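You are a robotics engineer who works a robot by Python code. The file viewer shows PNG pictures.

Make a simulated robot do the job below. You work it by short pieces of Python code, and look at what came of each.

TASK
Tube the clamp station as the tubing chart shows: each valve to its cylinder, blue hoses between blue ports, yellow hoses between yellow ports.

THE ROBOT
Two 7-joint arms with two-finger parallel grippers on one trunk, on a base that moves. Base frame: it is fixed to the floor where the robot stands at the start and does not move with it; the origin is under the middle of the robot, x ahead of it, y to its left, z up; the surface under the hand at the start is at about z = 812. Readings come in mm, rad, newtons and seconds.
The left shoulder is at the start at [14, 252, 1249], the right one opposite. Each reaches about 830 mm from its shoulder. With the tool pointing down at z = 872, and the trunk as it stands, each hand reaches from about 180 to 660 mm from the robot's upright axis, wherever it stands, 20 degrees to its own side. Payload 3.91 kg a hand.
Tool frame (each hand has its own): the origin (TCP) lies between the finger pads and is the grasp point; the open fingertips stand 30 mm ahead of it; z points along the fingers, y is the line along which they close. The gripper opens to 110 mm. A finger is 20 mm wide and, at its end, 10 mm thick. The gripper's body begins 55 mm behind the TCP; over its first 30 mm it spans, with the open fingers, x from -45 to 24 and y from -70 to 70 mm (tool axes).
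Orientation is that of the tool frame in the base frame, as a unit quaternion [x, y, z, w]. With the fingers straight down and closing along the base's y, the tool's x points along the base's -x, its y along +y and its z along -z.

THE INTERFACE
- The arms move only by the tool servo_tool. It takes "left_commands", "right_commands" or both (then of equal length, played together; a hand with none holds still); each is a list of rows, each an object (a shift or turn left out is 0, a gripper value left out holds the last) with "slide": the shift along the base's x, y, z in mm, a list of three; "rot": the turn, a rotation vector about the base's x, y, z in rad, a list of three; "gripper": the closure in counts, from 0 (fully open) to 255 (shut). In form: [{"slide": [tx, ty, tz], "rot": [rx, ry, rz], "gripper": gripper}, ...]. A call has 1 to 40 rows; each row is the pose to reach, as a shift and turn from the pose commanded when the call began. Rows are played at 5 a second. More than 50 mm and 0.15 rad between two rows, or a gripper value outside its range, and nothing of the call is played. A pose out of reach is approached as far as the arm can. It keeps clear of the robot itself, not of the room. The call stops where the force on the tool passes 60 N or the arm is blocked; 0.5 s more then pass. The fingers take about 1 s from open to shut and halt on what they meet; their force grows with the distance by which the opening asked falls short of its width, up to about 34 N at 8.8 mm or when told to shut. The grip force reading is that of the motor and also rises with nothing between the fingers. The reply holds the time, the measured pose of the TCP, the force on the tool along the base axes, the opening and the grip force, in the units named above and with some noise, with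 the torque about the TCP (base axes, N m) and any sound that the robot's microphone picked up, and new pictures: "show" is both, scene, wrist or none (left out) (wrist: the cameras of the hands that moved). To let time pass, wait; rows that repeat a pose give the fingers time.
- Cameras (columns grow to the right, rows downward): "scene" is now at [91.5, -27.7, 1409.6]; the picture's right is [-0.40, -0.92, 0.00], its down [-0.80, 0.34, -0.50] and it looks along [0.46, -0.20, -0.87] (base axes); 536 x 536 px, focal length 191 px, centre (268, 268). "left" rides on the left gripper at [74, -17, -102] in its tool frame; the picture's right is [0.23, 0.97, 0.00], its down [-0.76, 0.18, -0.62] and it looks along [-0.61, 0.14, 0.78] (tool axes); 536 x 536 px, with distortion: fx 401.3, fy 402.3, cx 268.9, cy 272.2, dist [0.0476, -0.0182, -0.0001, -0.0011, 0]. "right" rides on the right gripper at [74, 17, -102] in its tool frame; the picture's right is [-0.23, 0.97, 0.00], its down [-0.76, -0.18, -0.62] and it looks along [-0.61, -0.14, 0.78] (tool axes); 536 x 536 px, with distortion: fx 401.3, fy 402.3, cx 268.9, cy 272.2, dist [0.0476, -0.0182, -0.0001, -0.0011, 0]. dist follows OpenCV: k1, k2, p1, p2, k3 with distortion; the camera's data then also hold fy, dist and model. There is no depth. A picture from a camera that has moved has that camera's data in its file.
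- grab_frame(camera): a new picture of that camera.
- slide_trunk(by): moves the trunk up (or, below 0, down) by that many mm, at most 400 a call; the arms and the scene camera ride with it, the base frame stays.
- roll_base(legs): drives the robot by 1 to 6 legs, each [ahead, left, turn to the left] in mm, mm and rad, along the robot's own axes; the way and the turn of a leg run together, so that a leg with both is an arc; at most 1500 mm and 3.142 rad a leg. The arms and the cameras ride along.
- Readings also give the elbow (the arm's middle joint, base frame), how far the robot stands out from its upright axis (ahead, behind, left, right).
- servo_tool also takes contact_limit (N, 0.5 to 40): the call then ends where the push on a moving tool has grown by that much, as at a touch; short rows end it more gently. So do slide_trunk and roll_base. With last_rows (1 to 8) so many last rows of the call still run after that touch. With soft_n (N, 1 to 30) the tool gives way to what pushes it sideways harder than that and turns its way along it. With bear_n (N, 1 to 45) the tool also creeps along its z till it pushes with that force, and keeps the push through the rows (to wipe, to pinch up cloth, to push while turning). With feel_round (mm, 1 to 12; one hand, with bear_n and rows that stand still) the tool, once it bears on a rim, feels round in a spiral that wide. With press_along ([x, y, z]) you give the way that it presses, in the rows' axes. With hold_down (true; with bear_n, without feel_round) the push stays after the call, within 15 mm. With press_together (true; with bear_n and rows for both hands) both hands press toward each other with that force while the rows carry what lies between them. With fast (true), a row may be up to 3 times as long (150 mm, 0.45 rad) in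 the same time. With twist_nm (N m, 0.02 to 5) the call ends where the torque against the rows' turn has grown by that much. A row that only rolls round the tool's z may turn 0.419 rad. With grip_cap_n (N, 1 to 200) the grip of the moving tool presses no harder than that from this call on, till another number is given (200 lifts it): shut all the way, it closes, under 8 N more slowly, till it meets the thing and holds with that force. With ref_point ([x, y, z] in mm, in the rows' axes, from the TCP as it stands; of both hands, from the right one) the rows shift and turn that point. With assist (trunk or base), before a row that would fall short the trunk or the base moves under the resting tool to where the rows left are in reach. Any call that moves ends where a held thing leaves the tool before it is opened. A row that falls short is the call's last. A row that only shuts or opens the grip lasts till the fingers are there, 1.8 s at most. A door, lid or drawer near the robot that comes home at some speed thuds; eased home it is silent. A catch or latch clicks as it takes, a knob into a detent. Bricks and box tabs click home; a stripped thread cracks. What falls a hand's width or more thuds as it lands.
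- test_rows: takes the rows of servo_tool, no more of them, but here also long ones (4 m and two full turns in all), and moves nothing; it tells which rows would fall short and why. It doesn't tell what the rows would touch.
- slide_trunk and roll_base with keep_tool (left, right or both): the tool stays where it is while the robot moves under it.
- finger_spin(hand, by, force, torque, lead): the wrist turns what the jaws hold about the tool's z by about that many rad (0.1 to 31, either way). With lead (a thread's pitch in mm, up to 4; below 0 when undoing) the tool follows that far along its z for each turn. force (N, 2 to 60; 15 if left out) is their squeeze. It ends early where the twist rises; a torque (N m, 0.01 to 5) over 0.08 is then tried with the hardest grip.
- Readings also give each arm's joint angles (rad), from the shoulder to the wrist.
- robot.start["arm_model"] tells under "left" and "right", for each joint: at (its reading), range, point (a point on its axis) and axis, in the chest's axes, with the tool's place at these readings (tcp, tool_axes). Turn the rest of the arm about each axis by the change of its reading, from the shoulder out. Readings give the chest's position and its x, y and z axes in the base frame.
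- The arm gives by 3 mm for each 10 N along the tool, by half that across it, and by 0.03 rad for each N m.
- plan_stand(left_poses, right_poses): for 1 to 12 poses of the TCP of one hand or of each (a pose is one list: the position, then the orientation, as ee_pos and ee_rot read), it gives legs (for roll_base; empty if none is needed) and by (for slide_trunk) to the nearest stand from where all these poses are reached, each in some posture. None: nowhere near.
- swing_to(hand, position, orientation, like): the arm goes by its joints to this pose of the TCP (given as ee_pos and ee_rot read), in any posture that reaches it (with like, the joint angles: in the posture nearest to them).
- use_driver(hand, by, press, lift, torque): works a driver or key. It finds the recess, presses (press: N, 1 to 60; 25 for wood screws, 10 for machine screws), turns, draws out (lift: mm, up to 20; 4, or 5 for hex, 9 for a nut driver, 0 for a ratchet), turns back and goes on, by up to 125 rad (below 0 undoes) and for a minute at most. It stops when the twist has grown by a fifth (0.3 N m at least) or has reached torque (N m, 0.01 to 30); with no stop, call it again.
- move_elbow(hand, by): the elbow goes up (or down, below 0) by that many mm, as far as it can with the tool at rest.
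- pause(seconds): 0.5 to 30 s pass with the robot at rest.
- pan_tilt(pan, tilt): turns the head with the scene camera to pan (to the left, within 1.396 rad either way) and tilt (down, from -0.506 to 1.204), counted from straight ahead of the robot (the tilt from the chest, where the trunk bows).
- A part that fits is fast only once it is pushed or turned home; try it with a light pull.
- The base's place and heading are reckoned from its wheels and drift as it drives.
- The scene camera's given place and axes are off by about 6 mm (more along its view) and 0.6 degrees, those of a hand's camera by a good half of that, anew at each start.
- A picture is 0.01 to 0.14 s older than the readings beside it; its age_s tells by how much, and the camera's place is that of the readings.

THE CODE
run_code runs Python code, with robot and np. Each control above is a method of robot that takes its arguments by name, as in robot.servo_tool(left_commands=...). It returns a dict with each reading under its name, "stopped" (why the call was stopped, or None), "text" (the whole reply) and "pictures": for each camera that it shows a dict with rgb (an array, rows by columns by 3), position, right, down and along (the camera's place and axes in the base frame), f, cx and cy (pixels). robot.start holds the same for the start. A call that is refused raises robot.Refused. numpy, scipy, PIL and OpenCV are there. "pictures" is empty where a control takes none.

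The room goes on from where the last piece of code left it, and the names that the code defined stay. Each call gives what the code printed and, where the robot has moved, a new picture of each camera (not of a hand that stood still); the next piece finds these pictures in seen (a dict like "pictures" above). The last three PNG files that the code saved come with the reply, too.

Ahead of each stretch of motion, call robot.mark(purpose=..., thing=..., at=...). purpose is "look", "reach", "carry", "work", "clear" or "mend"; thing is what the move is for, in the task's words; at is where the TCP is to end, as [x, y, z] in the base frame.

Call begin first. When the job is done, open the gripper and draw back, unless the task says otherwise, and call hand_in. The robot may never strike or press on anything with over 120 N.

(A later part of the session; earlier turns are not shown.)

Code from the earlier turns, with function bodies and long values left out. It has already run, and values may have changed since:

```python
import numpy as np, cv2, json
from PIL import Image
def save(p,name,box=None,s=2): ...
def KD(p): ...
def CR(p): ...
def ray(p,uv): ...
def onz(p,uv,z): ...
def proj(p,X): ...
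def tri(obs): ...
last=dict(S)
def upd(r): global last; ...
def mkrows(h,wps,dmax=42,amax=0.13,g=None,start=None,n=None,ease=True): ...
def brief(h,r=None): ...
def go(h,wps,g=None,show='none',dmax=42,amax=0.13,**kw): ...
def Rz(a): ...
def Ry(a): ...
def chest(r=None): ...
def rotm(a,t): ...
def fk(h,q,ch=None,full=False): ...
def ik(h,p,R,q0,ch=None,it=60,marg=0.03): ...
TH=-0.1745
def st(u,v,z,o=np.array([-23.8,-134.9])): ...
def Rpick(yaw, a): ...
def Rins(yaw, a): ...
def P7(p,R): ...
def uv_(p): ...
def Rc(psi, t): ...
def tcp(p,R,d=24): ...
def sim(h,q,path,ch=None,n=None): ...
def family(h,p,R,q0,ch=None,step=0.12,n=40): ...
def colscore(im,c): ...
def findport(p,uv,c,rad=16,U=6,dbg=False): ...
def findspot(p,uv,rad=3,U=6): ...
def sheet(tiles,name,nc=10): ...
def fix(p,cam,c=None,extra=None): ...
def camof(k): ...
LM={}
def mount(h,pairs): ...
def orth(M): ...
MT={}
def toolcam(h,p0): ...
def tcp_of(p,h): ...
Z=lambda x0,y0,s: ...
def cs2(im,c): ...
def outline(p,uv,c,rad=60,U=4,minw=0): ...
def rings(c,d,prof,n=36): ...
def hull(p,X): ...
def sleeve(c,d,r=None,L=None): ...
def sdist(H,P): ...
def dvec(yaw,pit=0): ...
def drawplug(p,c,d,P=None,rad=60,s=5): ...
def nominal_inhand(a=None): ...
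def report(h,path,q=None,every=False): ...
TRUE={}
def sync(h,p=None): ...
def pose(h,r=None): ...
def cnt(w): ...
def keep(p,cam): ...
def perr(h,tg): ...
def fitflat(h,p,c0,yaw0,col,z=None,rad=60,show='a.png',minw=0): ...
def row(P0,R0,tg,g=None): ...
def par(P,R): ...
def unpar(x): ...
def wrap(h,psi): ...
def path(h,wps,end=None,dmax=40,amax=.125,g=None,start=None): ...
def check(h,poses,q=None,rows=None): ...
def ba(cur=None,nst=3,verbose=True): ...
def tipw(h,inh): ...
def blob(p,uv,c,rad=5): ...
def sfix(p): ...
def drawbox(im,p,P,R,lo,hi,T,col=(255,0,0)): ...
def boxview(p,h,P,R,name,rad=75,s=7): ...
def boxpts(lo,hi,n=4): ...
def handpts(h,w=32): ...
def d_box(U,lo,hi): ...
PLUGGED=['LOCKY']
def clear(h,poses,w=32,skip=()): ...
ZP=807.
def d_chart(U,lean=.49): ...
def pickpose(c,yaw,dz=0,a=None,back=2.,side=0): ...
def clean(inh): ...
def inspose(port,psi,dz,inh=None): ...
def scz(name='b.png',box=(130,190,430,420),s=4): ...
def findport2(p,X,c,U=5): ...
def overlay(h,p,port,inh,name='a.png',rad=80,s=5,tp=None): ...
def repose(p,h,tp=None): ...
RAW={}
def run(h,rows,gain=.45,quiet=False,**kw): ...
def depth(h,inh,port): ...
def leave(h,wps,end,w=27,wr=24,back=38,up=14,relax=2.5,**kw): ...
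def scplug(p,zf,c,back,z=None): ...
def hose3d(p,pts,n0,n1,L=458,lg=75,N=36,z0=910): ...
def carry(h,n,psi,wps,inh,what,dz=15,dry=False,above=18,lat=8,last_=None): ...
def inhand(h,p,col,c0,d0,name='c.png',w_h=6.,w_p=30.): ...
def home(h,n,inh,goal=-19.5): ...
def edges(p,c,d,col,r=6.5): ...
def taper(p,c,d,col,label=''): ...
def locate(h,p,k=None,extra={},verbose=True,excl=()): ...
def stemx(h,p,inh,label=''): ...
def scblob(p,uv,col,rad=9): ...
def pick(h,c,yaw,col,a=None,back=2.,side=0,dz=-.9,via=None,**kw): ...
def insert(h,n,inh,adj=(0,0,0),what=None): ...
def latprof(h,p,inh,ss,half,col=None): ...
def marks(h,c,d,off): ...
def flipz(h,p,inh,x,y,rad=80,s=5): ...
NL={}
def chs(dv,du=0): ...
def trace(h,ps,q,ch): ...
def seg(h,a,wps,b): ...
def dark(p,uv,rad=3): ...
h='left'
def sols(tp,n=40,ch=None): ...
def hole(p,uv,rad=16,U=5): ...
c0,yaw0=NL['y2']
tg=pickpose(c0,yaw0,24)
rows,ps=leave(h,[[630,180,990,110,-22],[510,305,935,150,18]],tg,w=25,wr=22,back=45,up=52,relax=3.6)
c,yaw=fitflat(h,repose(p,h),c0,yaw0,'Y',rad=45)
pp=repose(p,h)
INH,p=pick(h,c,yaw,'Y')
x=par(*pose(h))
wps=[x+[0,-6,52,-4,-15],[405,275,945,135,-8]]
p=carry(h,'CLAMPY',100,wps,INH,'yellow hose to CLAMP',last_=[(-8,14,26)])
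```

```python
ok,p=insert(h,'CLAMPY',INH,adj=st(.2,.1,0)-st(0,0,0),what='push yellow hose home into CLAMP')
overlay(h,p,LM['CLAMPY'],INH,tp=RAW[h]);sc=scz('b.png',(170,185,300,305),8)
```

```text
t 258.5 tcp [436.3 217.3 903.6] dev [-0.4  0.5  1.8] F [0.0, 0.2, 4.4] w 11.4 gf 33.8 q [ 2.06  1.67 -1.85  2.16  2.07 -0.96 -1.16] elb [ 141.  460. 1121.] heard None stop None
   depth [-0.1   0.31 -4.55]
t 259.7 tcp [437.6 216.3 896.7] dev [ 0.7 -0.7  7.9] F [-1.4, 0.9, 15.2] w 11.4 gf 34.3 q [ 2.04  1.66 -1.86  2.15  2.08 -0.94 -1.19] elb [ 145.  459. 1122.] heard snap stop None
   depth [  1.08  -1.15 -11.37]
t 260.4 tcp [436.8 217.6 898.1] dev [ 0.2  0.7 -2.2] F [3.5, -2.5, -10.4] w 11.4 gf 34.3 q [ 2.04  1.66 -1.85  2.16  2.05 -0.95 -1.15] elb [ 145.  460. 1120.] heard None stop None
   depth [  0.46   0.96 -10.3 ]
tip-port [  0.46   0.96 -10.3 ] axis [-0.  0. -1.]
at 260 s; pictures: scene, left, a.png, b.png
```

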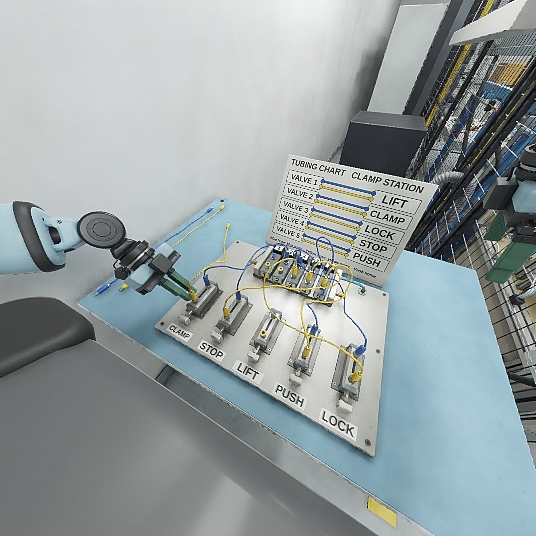

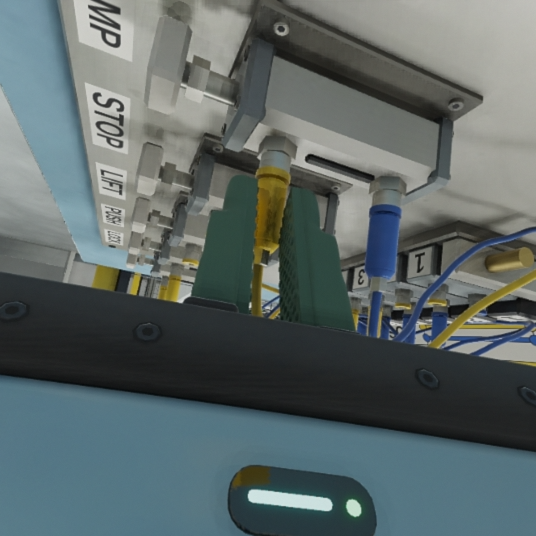

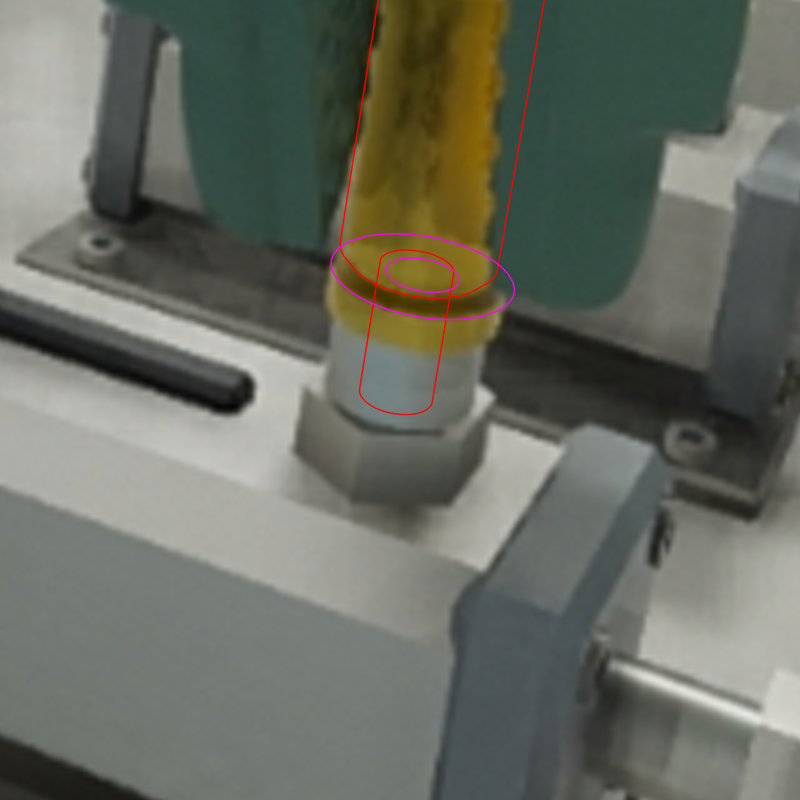

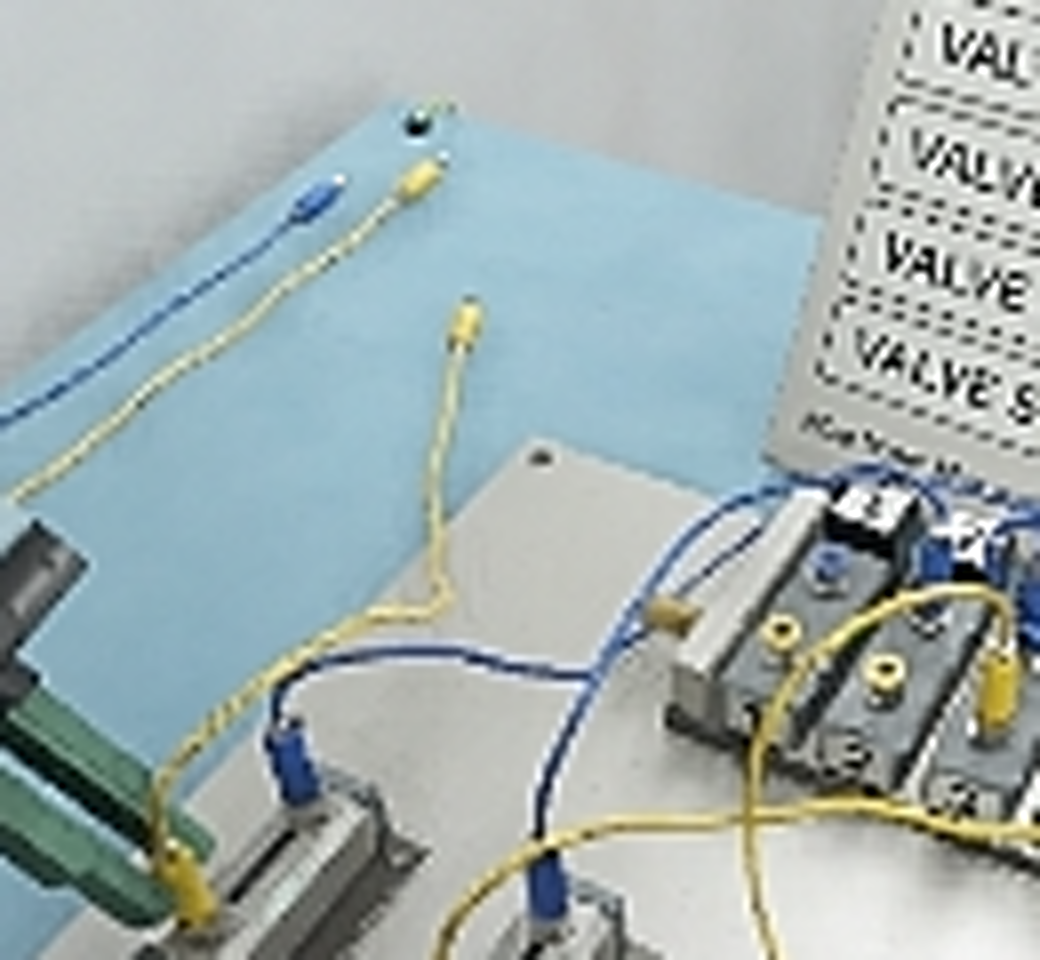

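```python
Zf=Z(170,185,8)
c0,yaw0=scplug(sc,Zf,(466,323),(448,400))
c0=c0+st(-4,-1,0)-st(0,0,0);yaw0=yaw0-np.radians(4)
tg=pickpose(c0,yaw0,26)
rows,ps=leave(h,[[530,325,965,78,-15],[690,345,915,35,25]],tg,w=27,wr=24,relax=2.5,up=22)
check(h,ps,rows=rows);clear(h,ps[1:]+[pickpose(c0,yaw0,-1)],27)
robot.mark(purpose='reach',thing='yellow hose, far end',at=pickpose(c0,yaw0,0)[0].tolist())
r,p=run(h,rows)
c,yaw=fitflat(h,repose(p,h),c0,yaw0,'Y',rad=45)
```

```text
scene plug [804.07 345.27 807.  ] yaw 25
check n 20 q [ 1.88  0.91 -1.78  1.29  0.65 -0.73 -1.82] elb widest [ 137.  461. 1124.] minz 1085 marg j6 0.34 err 0.0 wrist umax 647 dq 0.16 every row is in reach
clear {'motor-table': 26, 'motor-plate': 27, 'body-plate': 35, 'fing-CLAMPY': 36, 'body-table': 43, 'fing-CLAMPB': 48}
t 265.2 tcp [785.3 337.2 854.1] dev [ 2.5 -0.8  0.4] F [0.5, 0.2, 0.1] w 27.3 gf 0.0 q [ 1.91  0.9  -1.81  1.27  0.67 -0.72 -1.83] elb [ 374.  364. 1086.] heard None stop None
plug [796.73 342.12 806.99] yaw 23.0 res 0.28 n 210
at 265 s; pictures: scene, left, a.png
```

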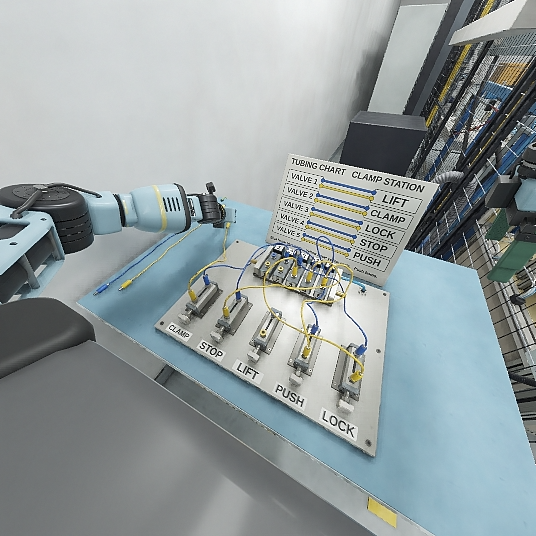

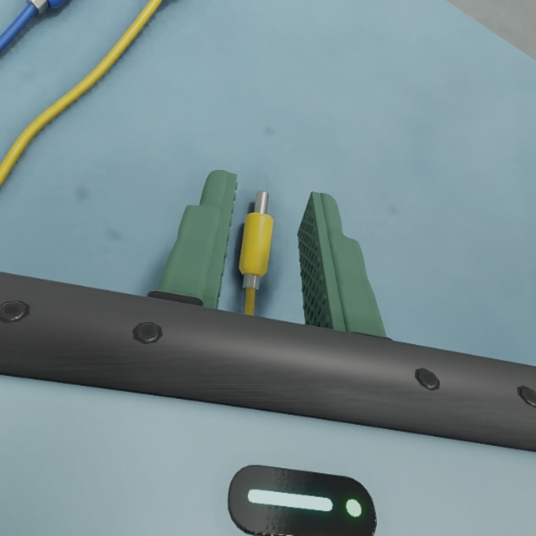

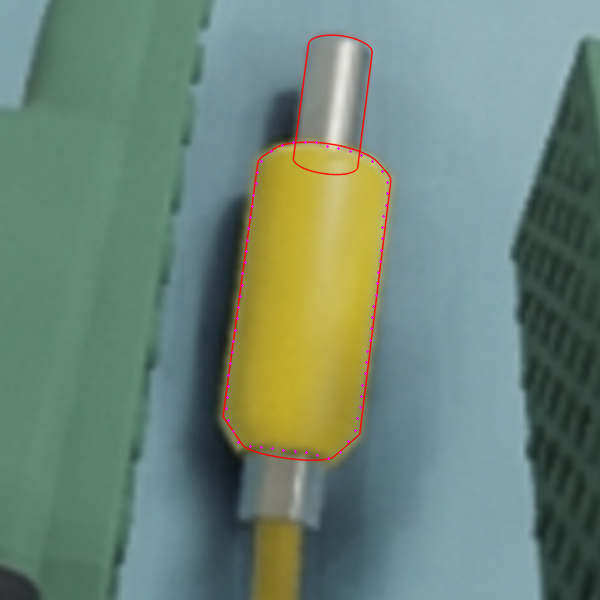

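```python
INH,p=pick(h,c,yaw,'Y')
x=par(*pose(h))
wps=[x+[-14,-6,45,5,-7],[715,260,950,58,3],[640,145,978,90,-32]]
carry(h,'V2Y',98,wps,INH,'yellow hose to VALVE 2',last_=[(-1,48,30),(0,18,8)],dry=True)
```

```text
t 266.7 tcp [779.9 334.1 827.8] dev [ 0.1 -0.8  1. ] F [-0.1, -1.5, 1.6] w 11.6 gf 33.8 q [ 1.85  0.87 -1.8   1.25  0.59 -0.73 -1.73] elb [ 375.  359. 1073.] heard None stop None
   corner z 800.3 read 800.9 height 6.5
inhand [-3.03  0.   28.2 ] [0.64 0.   0.77] dx 1.1 res 0.44 n 55
check n 20 q [ 1.86  0.92 -1.46  1.68  1.94 -1.01 -0.81] elb widest [ 344.  391. 1109.] minz 1085 marg j6 0.33 err 0.1 wrist umax 711 dq 0.17 every row is in reach
clear {'fing-V2B': 12, 'fing-valves': 15, 'fing-V1Y': 22, 'fing-V3Y': 25, 'fing-V1B': 25, 'fing-silenc': 28}
at 267 s; pictures: scene, left, c.png
```

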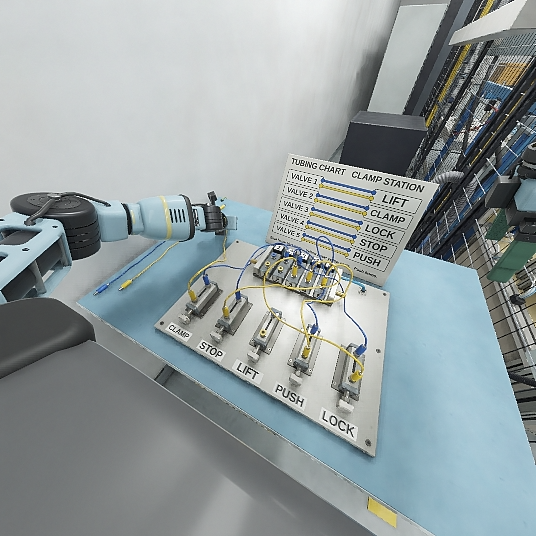

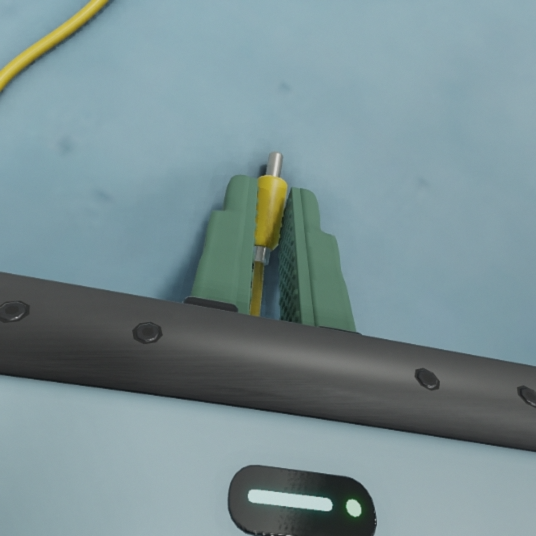

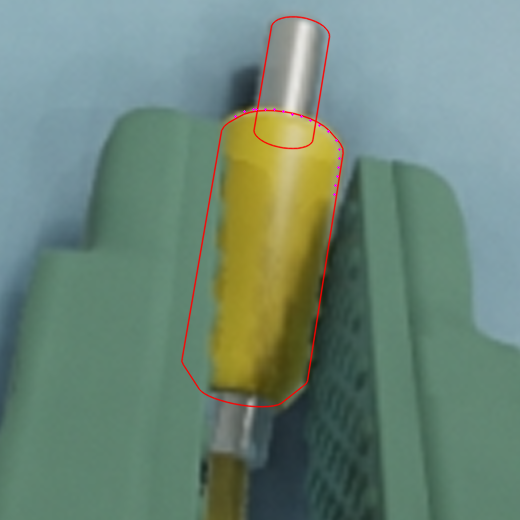

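```python
p=carry(h,'V2Y',98,wps,INH,'yellow hose to VALVE 2',last_=[(-1,48,30),(0,18,8)])
```

```text
check n 20 q [ 1.86  0.92 -1.46  1.68  1.94 -1.01 -0.81] elb widest [ 344.  391. 1109.] minz 1085 marg j6 0.33 err 0.1 wrist umax 711 dq 0.17 every row is in reach
clear {'fing-V2B': 12, 'fing-valves': 15, 'fing-V1Y': 22, 'fing-V3Y': 25, 'fing-V1B': 25, 'fing-silenc': 28}
t 271.2 tcp [625.7  57.9 928.2] dev [-0.   0.4  0.2] F [-0.2, -0.4, -0.3] w 11.6 gf 34.3 q [ 1.84  0.92 -1.45  1.68  1.92 -1.02 -0.81] elb [ 367.  371. 1085.] heard None stop None
seen {'V1Y': 0.0} shift [-0.57  0.29 -0.53]
tip-port [-0.59  0.55 14.53] axis [-0.  0. -1.]
at 271 s; pictures: scene, left, a.png
```

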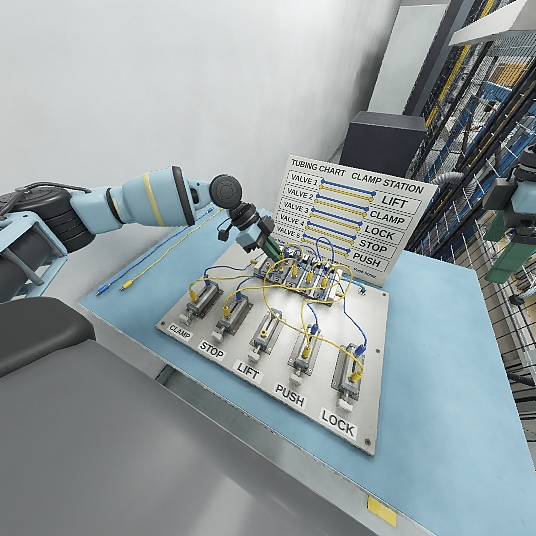

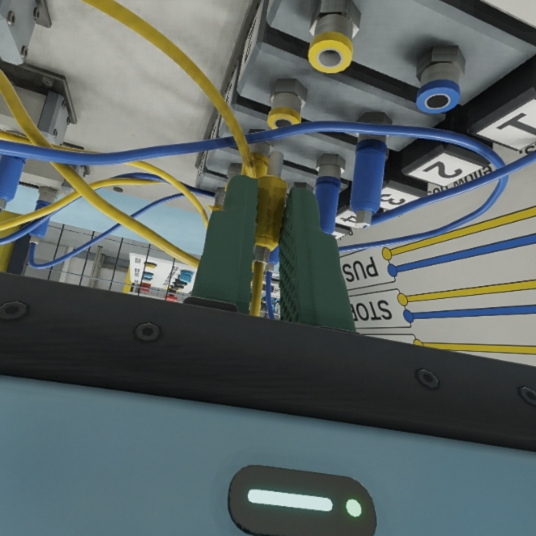

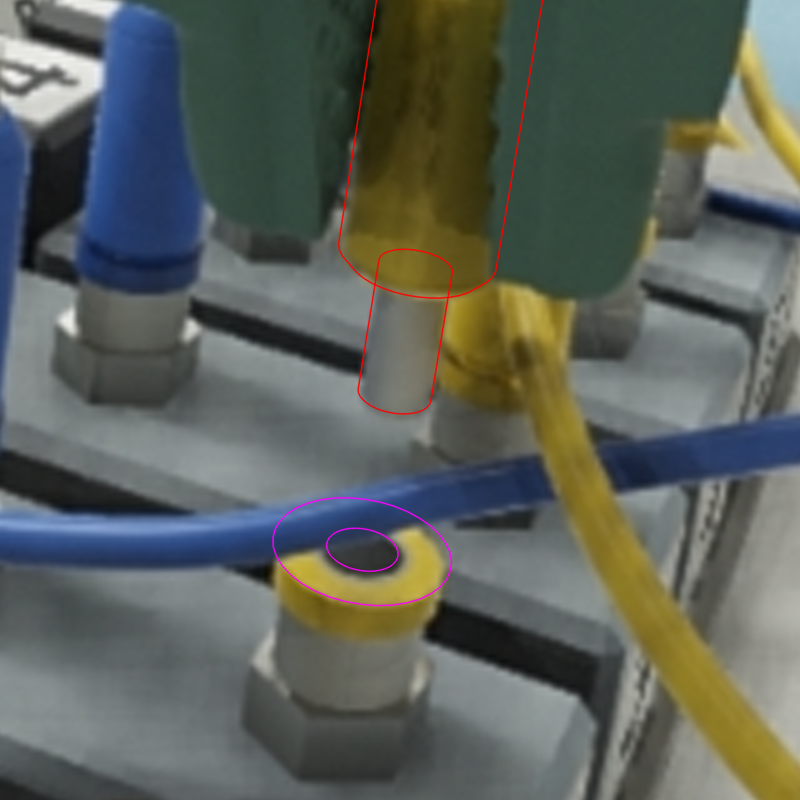

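```python
def avg(cam,n=6):
    ps_=[robot.grab_frame(camera=cam)['pictures'][cam] for i in range(n)]
    return dict(ps_[-1],rgb=np.mean([q['rgb'].astype(float) for q in ps_],0).astype(np.uint8))
sca=avg('scene');save(sca,'b.png',(225,225,305,305),13)
pa=avg('left');Image.fromarray(cv2.resize(pa['rgb'][:330],None,fx=2.5,fy=2.5,interpolation=cv2.INTER_CUBIC)[::-1,::-1].copy()).save('a.png')
pf=fix(repose(pa,h),h)
im=pa['rgb'].astype(float);bl=im[...,2]-(im[...,0]+im[...,1])/2
for xx in(20,60,100,140,180,215,265,285,310,335,400,430):
    col=bl[105:175,xx-1:xx+2].mean(1);i=col.argmax();th=col.max()*.5
    a=i;b=i
    while a>0 and col[a]>th:a-=1
    while b<len(col)-1 and col[b]>th:b+=1
    fa=a+(th-col[a])/(col[a+1]-col[a]);fb=b-(th-col[b])/(col[b-1]-col[b]);w=fb-fa;yc=105+(fa+fb)/2
    X=onz(pf,np.array([xx,yc]),870);dv=X-pf['position'];dep=dv@pf['along'];X2=pf['position']+dv/dep*(402*4/w)
    print(xx,round(yc,1),'w %.1f'%w,'pos',uv_(X2).round(0))
print(uv_(LM['V2Y']))
```

```text
20 159.9 w 31.3 pos [572. 128. 944.]
60 156.6 w 10.9 pos [551.  27. 904.]
100 159.4 w 10.2 pos [562.  21. 898.]
140 154.2 w 9.8 pos [576.  21. 891.]
180 149.0 w 9.9 pos [591.  27. 887.]
215 143.8 w 9.8 pos [603.  31. 882.]
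265 135.4 w 9.8 pos [622.  37. 876.]
285 132.0 w 9.5 pos [631.  35. 870.]
310 127.2 w 9.7 pos [639.  43. 869.]
335 126.7 w 9.9 pos [647.  48. 869.]
400 131.1 w 9.7 pos [673.  54. 865.]
430 110.6 w 4.8 pos [779. -70. 743.]
[628.63  37.32 868.45]
at 271 s; pictures: b.png, a.png
```

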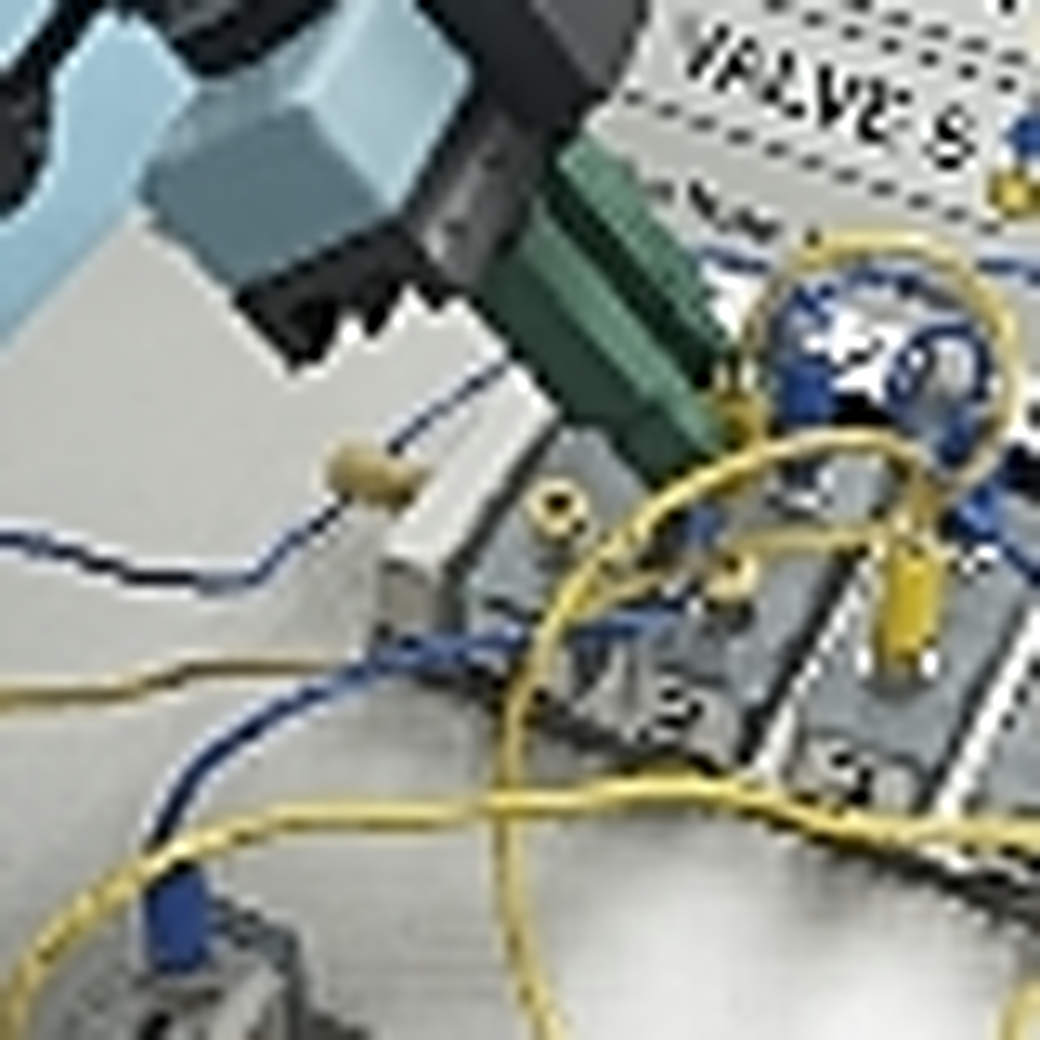

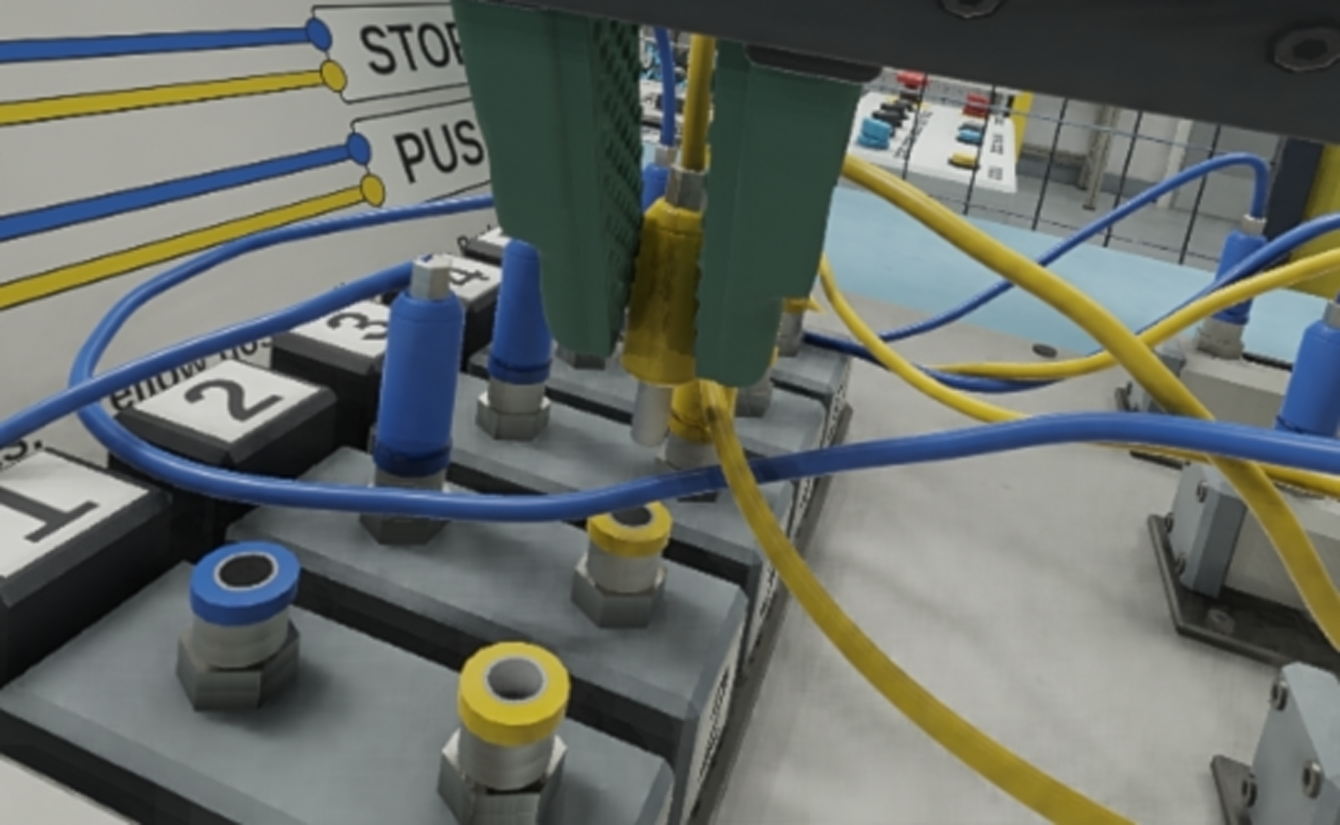

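```python
sf=sfix(sca);s_=22;x0,y0=255,250
im=cv2.warpAffine(np.ascontiguousarray(sca['rgb']),np.array([[s_,0,(.5-x0)*s_-.5],[0,s_,(.5-y0)*s_-.5]]),(45*s_,35*s_),flags=cv2.INTER_CUBIC)
T=lambda q:tuple(np.round((q-[x0,y0]+.5)*s_-.5).astype(int))
for n in('V1Y','V2Y'): cv2.circle(im,T(proj(sf,LM[n])),5,(255,0,255),2)
for xx,yc in((140,154.2),(215,143.8),(265,135.4),(285,132),(335,126.7)):
    X=onz(pf,np.array([xx,yc]),870);dv=X-pf['position'];dv/=dv@pf['along']
    for dep in(120,130,140,150,160):
        Q=pf['position']+dv*dep;cv2.circle(im,T(proj(sf,Q)),3 if dep!=140 else 6,(255,0,0),-1)
    print(xx,[uv_(pf['position']+dv*d_).round(0).tolist() for d_ in(130,140,150)])
Image.fromarray(im).save('b.png')
```

```text
140 [[579.0, 54.0, 906.0], [578.0, 44.0, 902.0], [577.0, 35.0, 897.0]]
215 [[601.0, 62.0, 899.0], [601.0, 53.0, 894.0], [602.0, 44.0, 889.0]]
265 [[615.0, 68.0, 894.0], [617.0, 59.0, 889.0], [619.0, 50.0, 883.0]]
285 [[621.0, 70.0, 892.0], [623.0, 61.0, 887.0], [626.0, 53.0, 881.0]]
335 [[636.0, 75.0, 888.0], [639.0, 67.0, 882.0], [643.0, 59.0, 876.0]]
at 271 s; pictures: b.png
```

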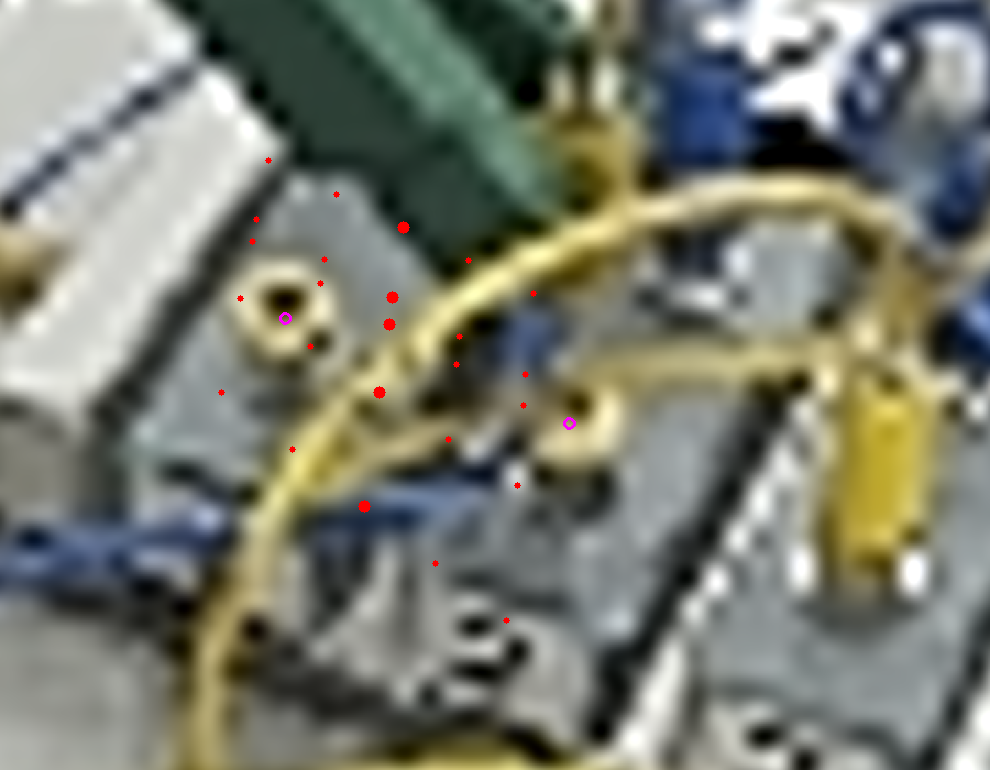

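```python
pp=repose(p,h,RAW[h]);pf=fix(repose(p,h),h)
u,a=hole(p,proj(pf,LM['V1B']));print(u,proj(pf,LM['V1B']),a)
TRUE[h],D=locate(h,repose(p,h),extra={'V1B':u});print(tipw(h,INH)-LM['V2Y'])
def enter(h,n,inh,adj=(0,0,0),what=None):
    port=LM[n];off=tipw(h,inh)-port-np.array(adj);P0=pose(h)[0]
    robot.mark(purpose='work',thing=what,at=(P0-off-[0,0,11.3]).tolist())
    rows=[{'slide':[-off[0],-off[1],z-off[2]]} for z in(10,5.5,2,-1,-3.5,-5.5) if z<off[2]-1.5]
    r,p=run(h,rows,contact_limit=10,gain=0);d=depth(h,inh,port);print('   depth',d);return r,p,d
r,p,dd=enter(h,'V2Y',INH,adj=st(.2,.2,0)-st(0,0,0),what='push yellow hose home into VALVE 2')
overlay(h,p,LM['V2Y'],INH,tp=RAW[h])
```

```text
[437.03 101.05] [437.87 101.32] 190.95999999999998
seen {'V1Y': 0.1, 'V1B': 0.1} shift [-0.09  0.66  0.57]
[-0.67  1.2  15.1 ]
t 272.6 tcp [627.3  56.5 911. ] dev [ 1.1 -1.4  3.4] F [-1.1, 0.6, 4.0] w 11.6 gf 33.6 q [ 1.8   0.9  -1.45  1.67  1.91 -0.99 -0.83] elb [ 368.  369. 1077.] heard None stop None
   depth [ 1.35 -1.41 -2.02]
tip-port [ 1.35 -1.41 -2.02] axis [-0. -0. -1.]
at 273 s; pictures: scene, left, a.png
```

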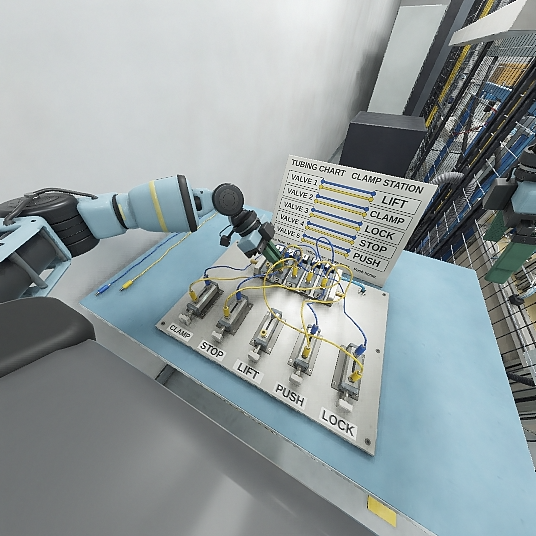

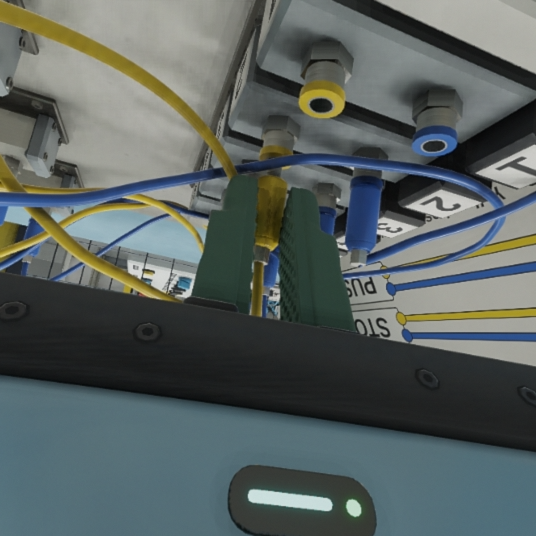

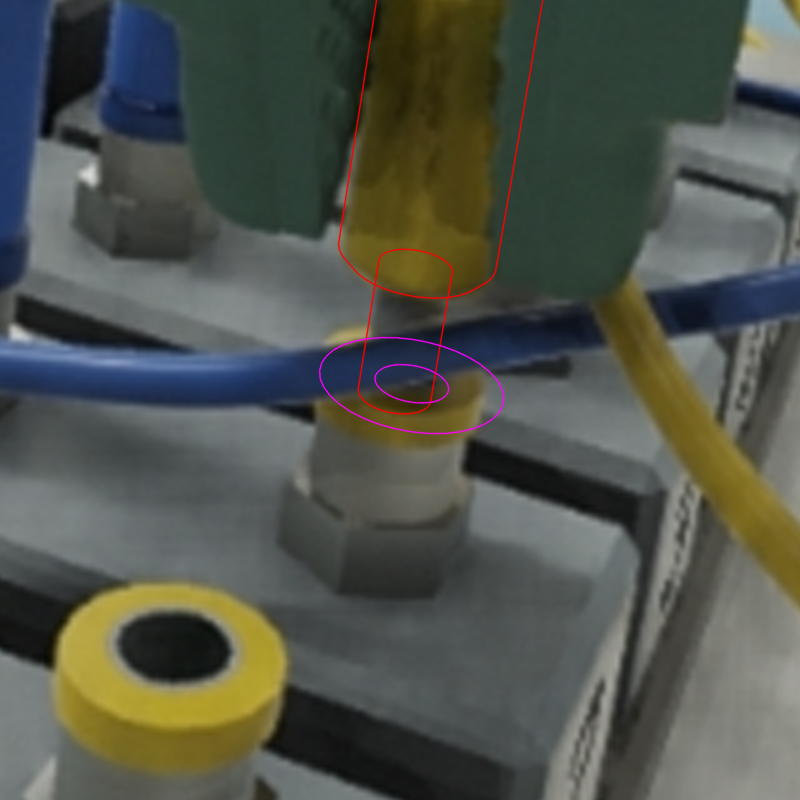

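```python
ok,p=home(h,'V2Y',INH)
overlay(h,p,LM['V2Y'],INH,tp=RAW[h]);sc=scz('b.png',(80,180,340,360),4)
```

```text
t 273.8 tcp [625.4  57.5 903. ] dev [-0.6 -0.1  9.4] F [-0.8, 0.0, 16.7] w 11.6 gf 34.0 q [ 1.78  0.91 -1.44  1.66  1.91 -0.98 -0.85] elb [ 365.  368. 1074.] heard None stop None
   depth [-0.23 -0.49 -9.79]
NO SNAP
tip-port [-0.23 -0.49 -9.79] axis [ 0.   -0.01 -1.  ]
at 274 s; pictures: scene, left, a.png, b.png
```

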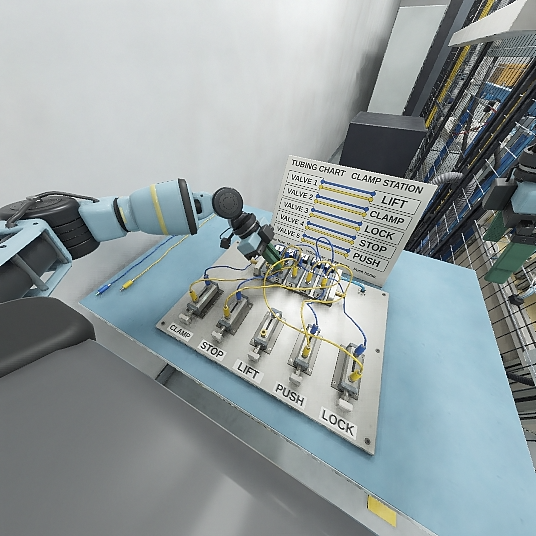

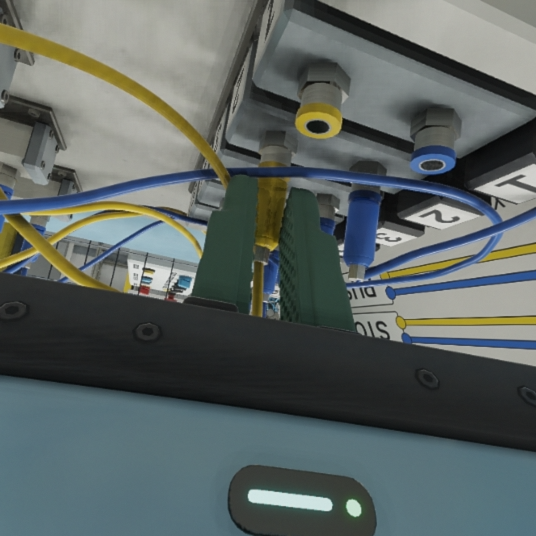

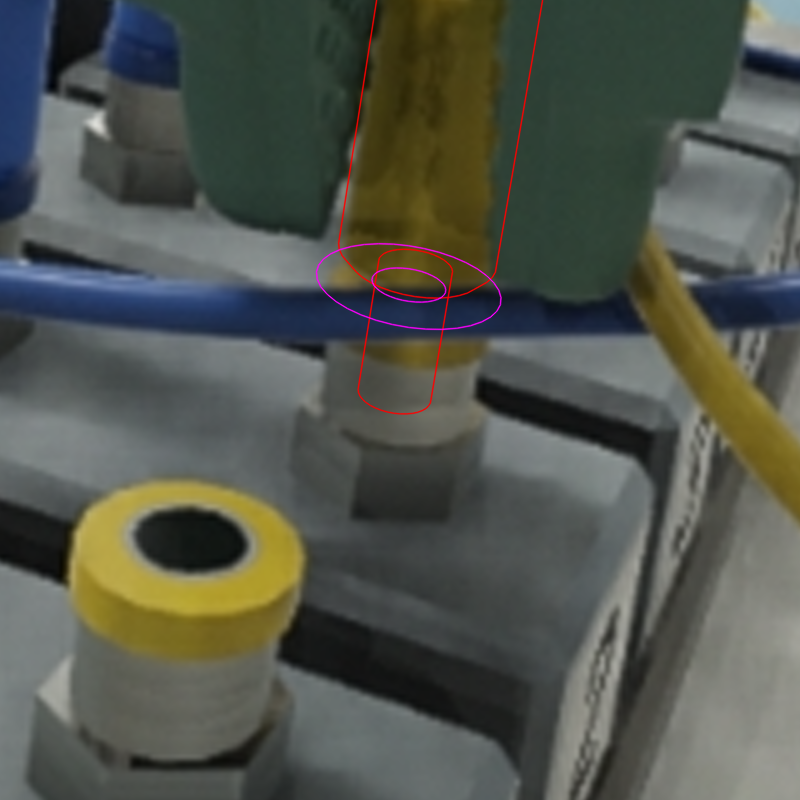

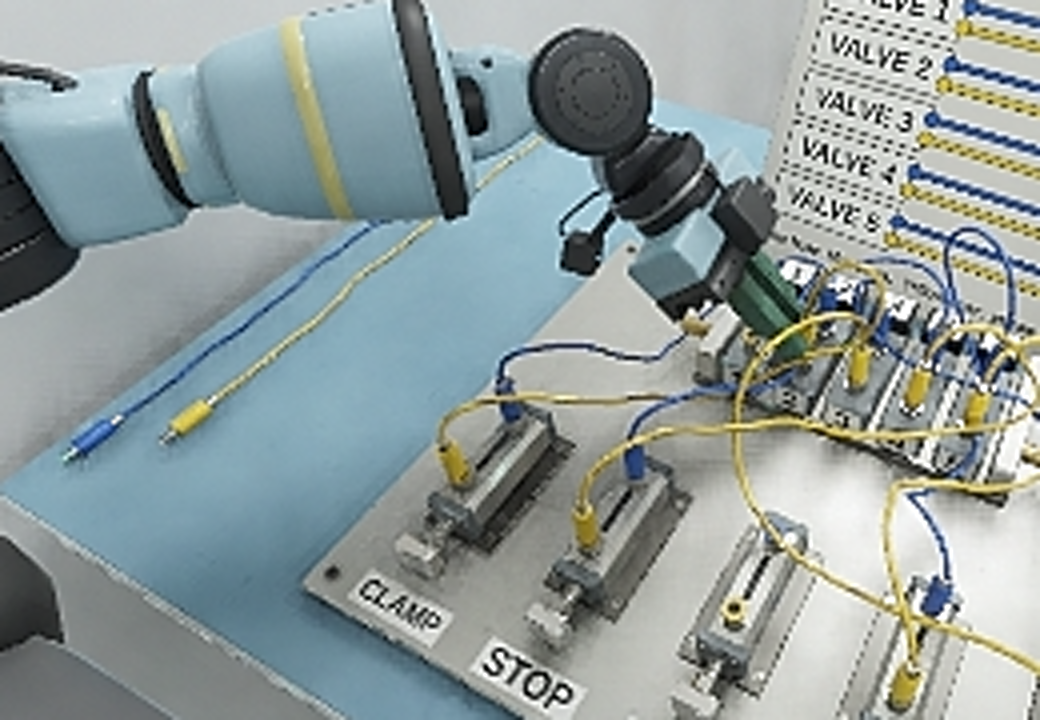

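```python
r,p=run(h,[{'slide':[0,0,-1.5]},{'slide':[0,0,-3]},{'slide':[0,0,-4]}],contact_limit=12,gain=0);print(depth(h,INH,LM['V2Y']))
overlay(h,p,LM['V2Y'],INH,tp=RAW[h])
```

```text
t 274.7 tcp [625.8  57.7 900.6] dev [-0.2  0.1 11. ] F [-2.8, 3.1, 21.7] w 11.6 gf 33.6 q [ 1.77  0.9  -1.44  1.66  1.91 -0.97 -0.86] elb [ 365.  368. 1072.] heard snap stop None
[  0.23  -0.46 -12.14]
tip-port [  0.23  -0.46 -12.14] axis [ 0.   -0.01 -1.  ]
at 275 s; pictures: scene, a.png
```

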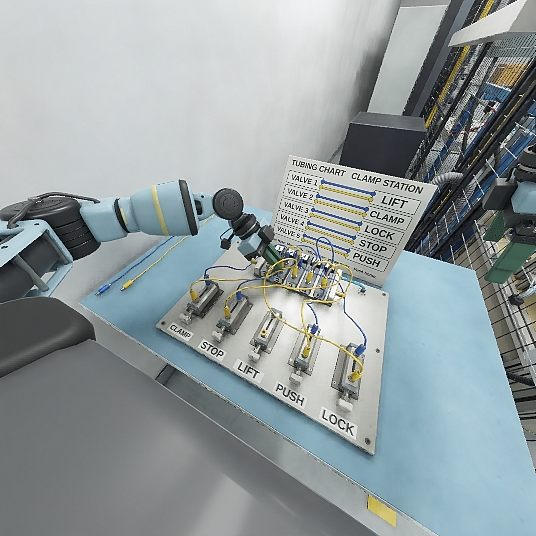

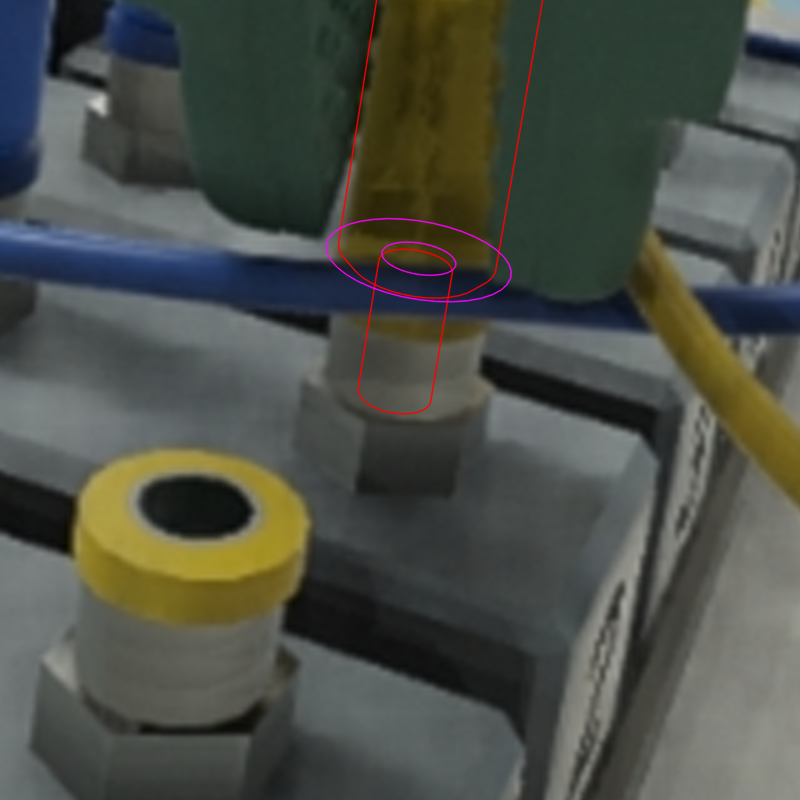

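```python
z0=(tipw(h,INH)-LM['V2Y'])[2];up=-8.2-z0
r,p=run(h,[{'slide':[0,0,up*.6]},{'slide':[0,0,up]}],gain=0);print(depth(h,INH,LM['V2Y']))
if r['left_force'][2]<-3.5: PLUGGED.append('V2Y')
c0,yaw0=NL['y1'];dy=np.radians(-3)
tg=pickpose(c0,yaw0+dy,24)
rows,ps=leave(h,[[600,190,995,110,-22],[505,360,945,152,18]],tg,w=25,wr=21,back=48,up=56,relax=3.4)
q=check(h,ps,rows=rows);clear(h,ps[1:],25);t2=pickpose(c0,yaw0+dy,-1);check(h,[t2],q=q);print(uv_(fk(h,q,full=True)[2][5]),PLUGGED)
```

```text
t 275.3 tcp [626.3  56.1 901.6] dev [ 0.  -1.6 -3.3] F [2.2, -2.8, -5.9] w 11.6 gf 34.5 q [ 1.8   0.9  -1.47  1.66  1.91 -0.98 -0.84] elb [ 366.  367. 1076.] heard None stop None
[  0.22  -1.36 -11.57]
check n 21 q [ 1.92  1.19 -1.9   1.25  1.66 -2.   -0.01] elb widest [ 270.  434. 1140.] minz 1084 marg j6 0.00 err 0.0 wrist umax 608 dq 0.11 every row is in reach
clear {'fing-V2Y': 34, 'fing-V2B': 39, 'fing-V1Y': 50, 'motor-table': 51, 'fing-V1B': 53, 'fing-valves': 60}
check n 1 q [ 1.87  1.15 -1.91  1.2   1.67 -1.95 -0.03] elb widest [ 301.  418. 1092.] minz 1092 marg j6 0.06 err 0.0 wrist umax 574 dq 0.00 
[573.73 438.97 973.8 ] ['LOCKY', 'V3Y', 'LOCKB', 'V3B', 'PUSHB', 'V5B', 'V4Y', 'STOPY', 'PUSHY', 'V5Y', 'STOPB', 'V4B', 'CLAMPB', 'V2B', 'CLAMPY', 'V2Y']
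at 275 s; pictures: scene
```

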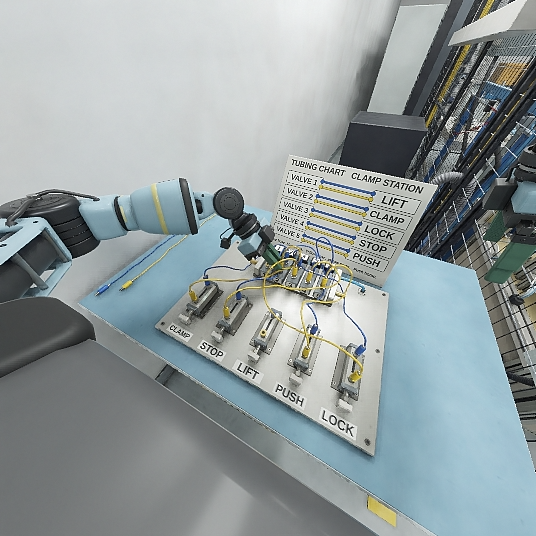

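```python
def camgap(h,q):
    P,R,pts,axs=fk(h,np.array(q,float),full=True);C=P+R@MT[h];W=pts[5];a=-axs[4]*np.sign(axs[4]@(pts[5]-pts[3]))
    d=C-W;s=d@a;return round(float(np.linalg.norm(d-s*a)),1),round(float(s))
for nm,q_ in dict(b3=[1.67,1.29,-1.58,1.87,1.8,-2.01,0.57],b2=[1.79,1.32,-1.75,1.39,1.93,-1.96,0.4],y2pre=[1.9,1.16,-1.86,1.54,1.74,-1.99,0.27],y2=[1.85,1.13,-1.86,1.49,1.72,-1.95,0.24],y1pre=q).items(): print(nm,camgap(h,q_))
for nm,dyd,a in(('y1',0,50),('y1',-3,50),('y1',0,44),('y1',6,50),('b1',-14,50),('b1',-14,44),('b1',-8,50)):
    cc,yy=NL[nm];tp=pickpose(cc,yy+np.radians(dyd),10,a=a)
    F=family(h,*tp,np.array([2.1,1.1,-2.2,1.2,1.7,-1.85,0]))
    print(nm,dyd,a)
    for f in F[::2]: print('    ',f[0].round(2),uv_(f[1]).round(0),camgap(h,f[0]))
```

```text
b3 (78.8, 85)
b2 (73.2, 90)
y2pre (64.4, 97)
y2 (66.2, 96)
y1pre (51.4, 104)
y1 0 50
     [ 2.21  1.07 -2.46  1.19  1.94 -1.79 -0.05] [ 324.  407. 1136.] (70.6, 92)
     [ 2.11  1.11 -2.28  1.19  1.85 -1.86 -0.03] [ 314.  413. 1122.] (65.1, 96)
     [ 2.01  1.14 -2.1   1.19  1.77 -1.92 -0.01] [ 305.  417. 1109.] (59.8, 100)
y1 -3 50
     [ 2.22  1.07 -2.47  1.22  1.91 -1.79 -0.06] [ 323.  407. 1138.] (71.0, 92)
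     [ 2.12  1.11 -2.29  1.22  1.82 -1.85 -0.04] [ 313.  413. 1124.] (65.3, 96)
     [ 2.01  1.15 -2.1   1.22  1.74 -1.91 -0.03] [ 305.  417. 1110.] (59.8, 100)
y1 0 44
     [ 2.28  1.15 -2.45  1.3   1.89 -1.73 -0.  ] [ 299.  421. 1143.] (76.7, 87)
     [ 2.17  1.19 -2.27  1.29  1.81 -1.8   0.01] [ 290.  426. 1129.] (71.7, 91)
     [ 2.05  1.22 -2.08  1.29  1.74 -1.85  0.03] [ 283.  429. 1116.] (67.1, 95)
     [ 1.92  1.24 -1.89  1.29  1.68 -1.9   0.03] [ 277.  430. 1104.] (62.7, 98)
     [ 1.79  1.25 -1.71  1.29  1.63 -1.95  0.04] [ 272.  431. 1093.] (58.5, 100)
y1 6 50
     [ 2.18  1.07 -2.45  1.13  2.01 -1.81 -0.02] [ 323.  407. 1132.] (69.9, 93)
     [ 2.09  1.11 -2.27  1.13  1.92 -1.87  0.  ] [ 314.  413. 1119.] (64.9, 96)
     [ 1.99  1.14 -2.08  1.13  1.83 -1.92  0.02] [ 306.  417. 1106.] (60.1, 99)
b1 -14 50
     [ 2.27  1.24 -2.45  1.39  1.61 -1.79 -0.2 ] [ 273.  433. 1136.] (69.3, 93)
     [ 2.15  1.28 -2.26  1.39  1.55 -1.85 -0.2 ] [ 264.  437. 1124.] (63.9, 97)
     [ 2.02  1.3  -2.08  1.39  1.49 -1.9  -0.2 ] [ 258.  439. 1113.] (59.1, 100)
     [ 1.88  1.32 -1.9   1.39  1.44 -1.94 -0.21] [ 252.  440. 1103.] (54.9, 102)
b1 -14 44
     [ 2.4   1.31 -2.52  1.46  1.6  -1.73 -0.19] [ 251.  442. 1143.] (74.9, 89)
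     [ 2.27  1.34 -2.34  1.46  1.54 -1.78 -0.19] [ 243.  444. 1131.] (70.2, 93)
     [ 2.13  1.37 -2.15  1.46  1.5  -1.82 -0.19] [ 238.  446. 1121.] (66.3, 95)
     [ 1.98  1.38 -1.97  1.46  1.46 -1.86 -0.2 ] [ 233.  447. 1113.] (63.0, 98)
     [ 1.83  1.39 -1.79  1.46  1.43 -1.89 -0.2 ] [ 230.  447. 1105.] (59.9, 100)
     [ 1.68  1.4  -1.61  1.46  1.4  -1.92 -0.21] [ 226.  447. 1098.] (57.0, 101)
     [ 1.53  1.39 -1.43  1.46  1.36 -1.95 -0.21] [ 223.  447. 1091.] (54.2, 103)
b1 -8 50
     [ 2.3   1.2  -2.52  1.31  1.72 -1.77 -0.18] [ 282.  429. 1140.] (71.5, 92)
     [ 2.19  1.25 -2.34  1.31  1.65 -1.83 -0.17] [ 273.  434. 1127.] (65.8, 96)
     [ 2.06  1.28 -2.16  1.31  1.59 -1.88 -0.17] [ 265.  436. 1116.] (60.7, 99)
     [ 1.93  1.3  -1.97  1.31  1.53 -1.93 -0.17] [ 259.  438. 1105.] (56.2, 102)
at 275 s; pictures: none, as the robot has not moved
```

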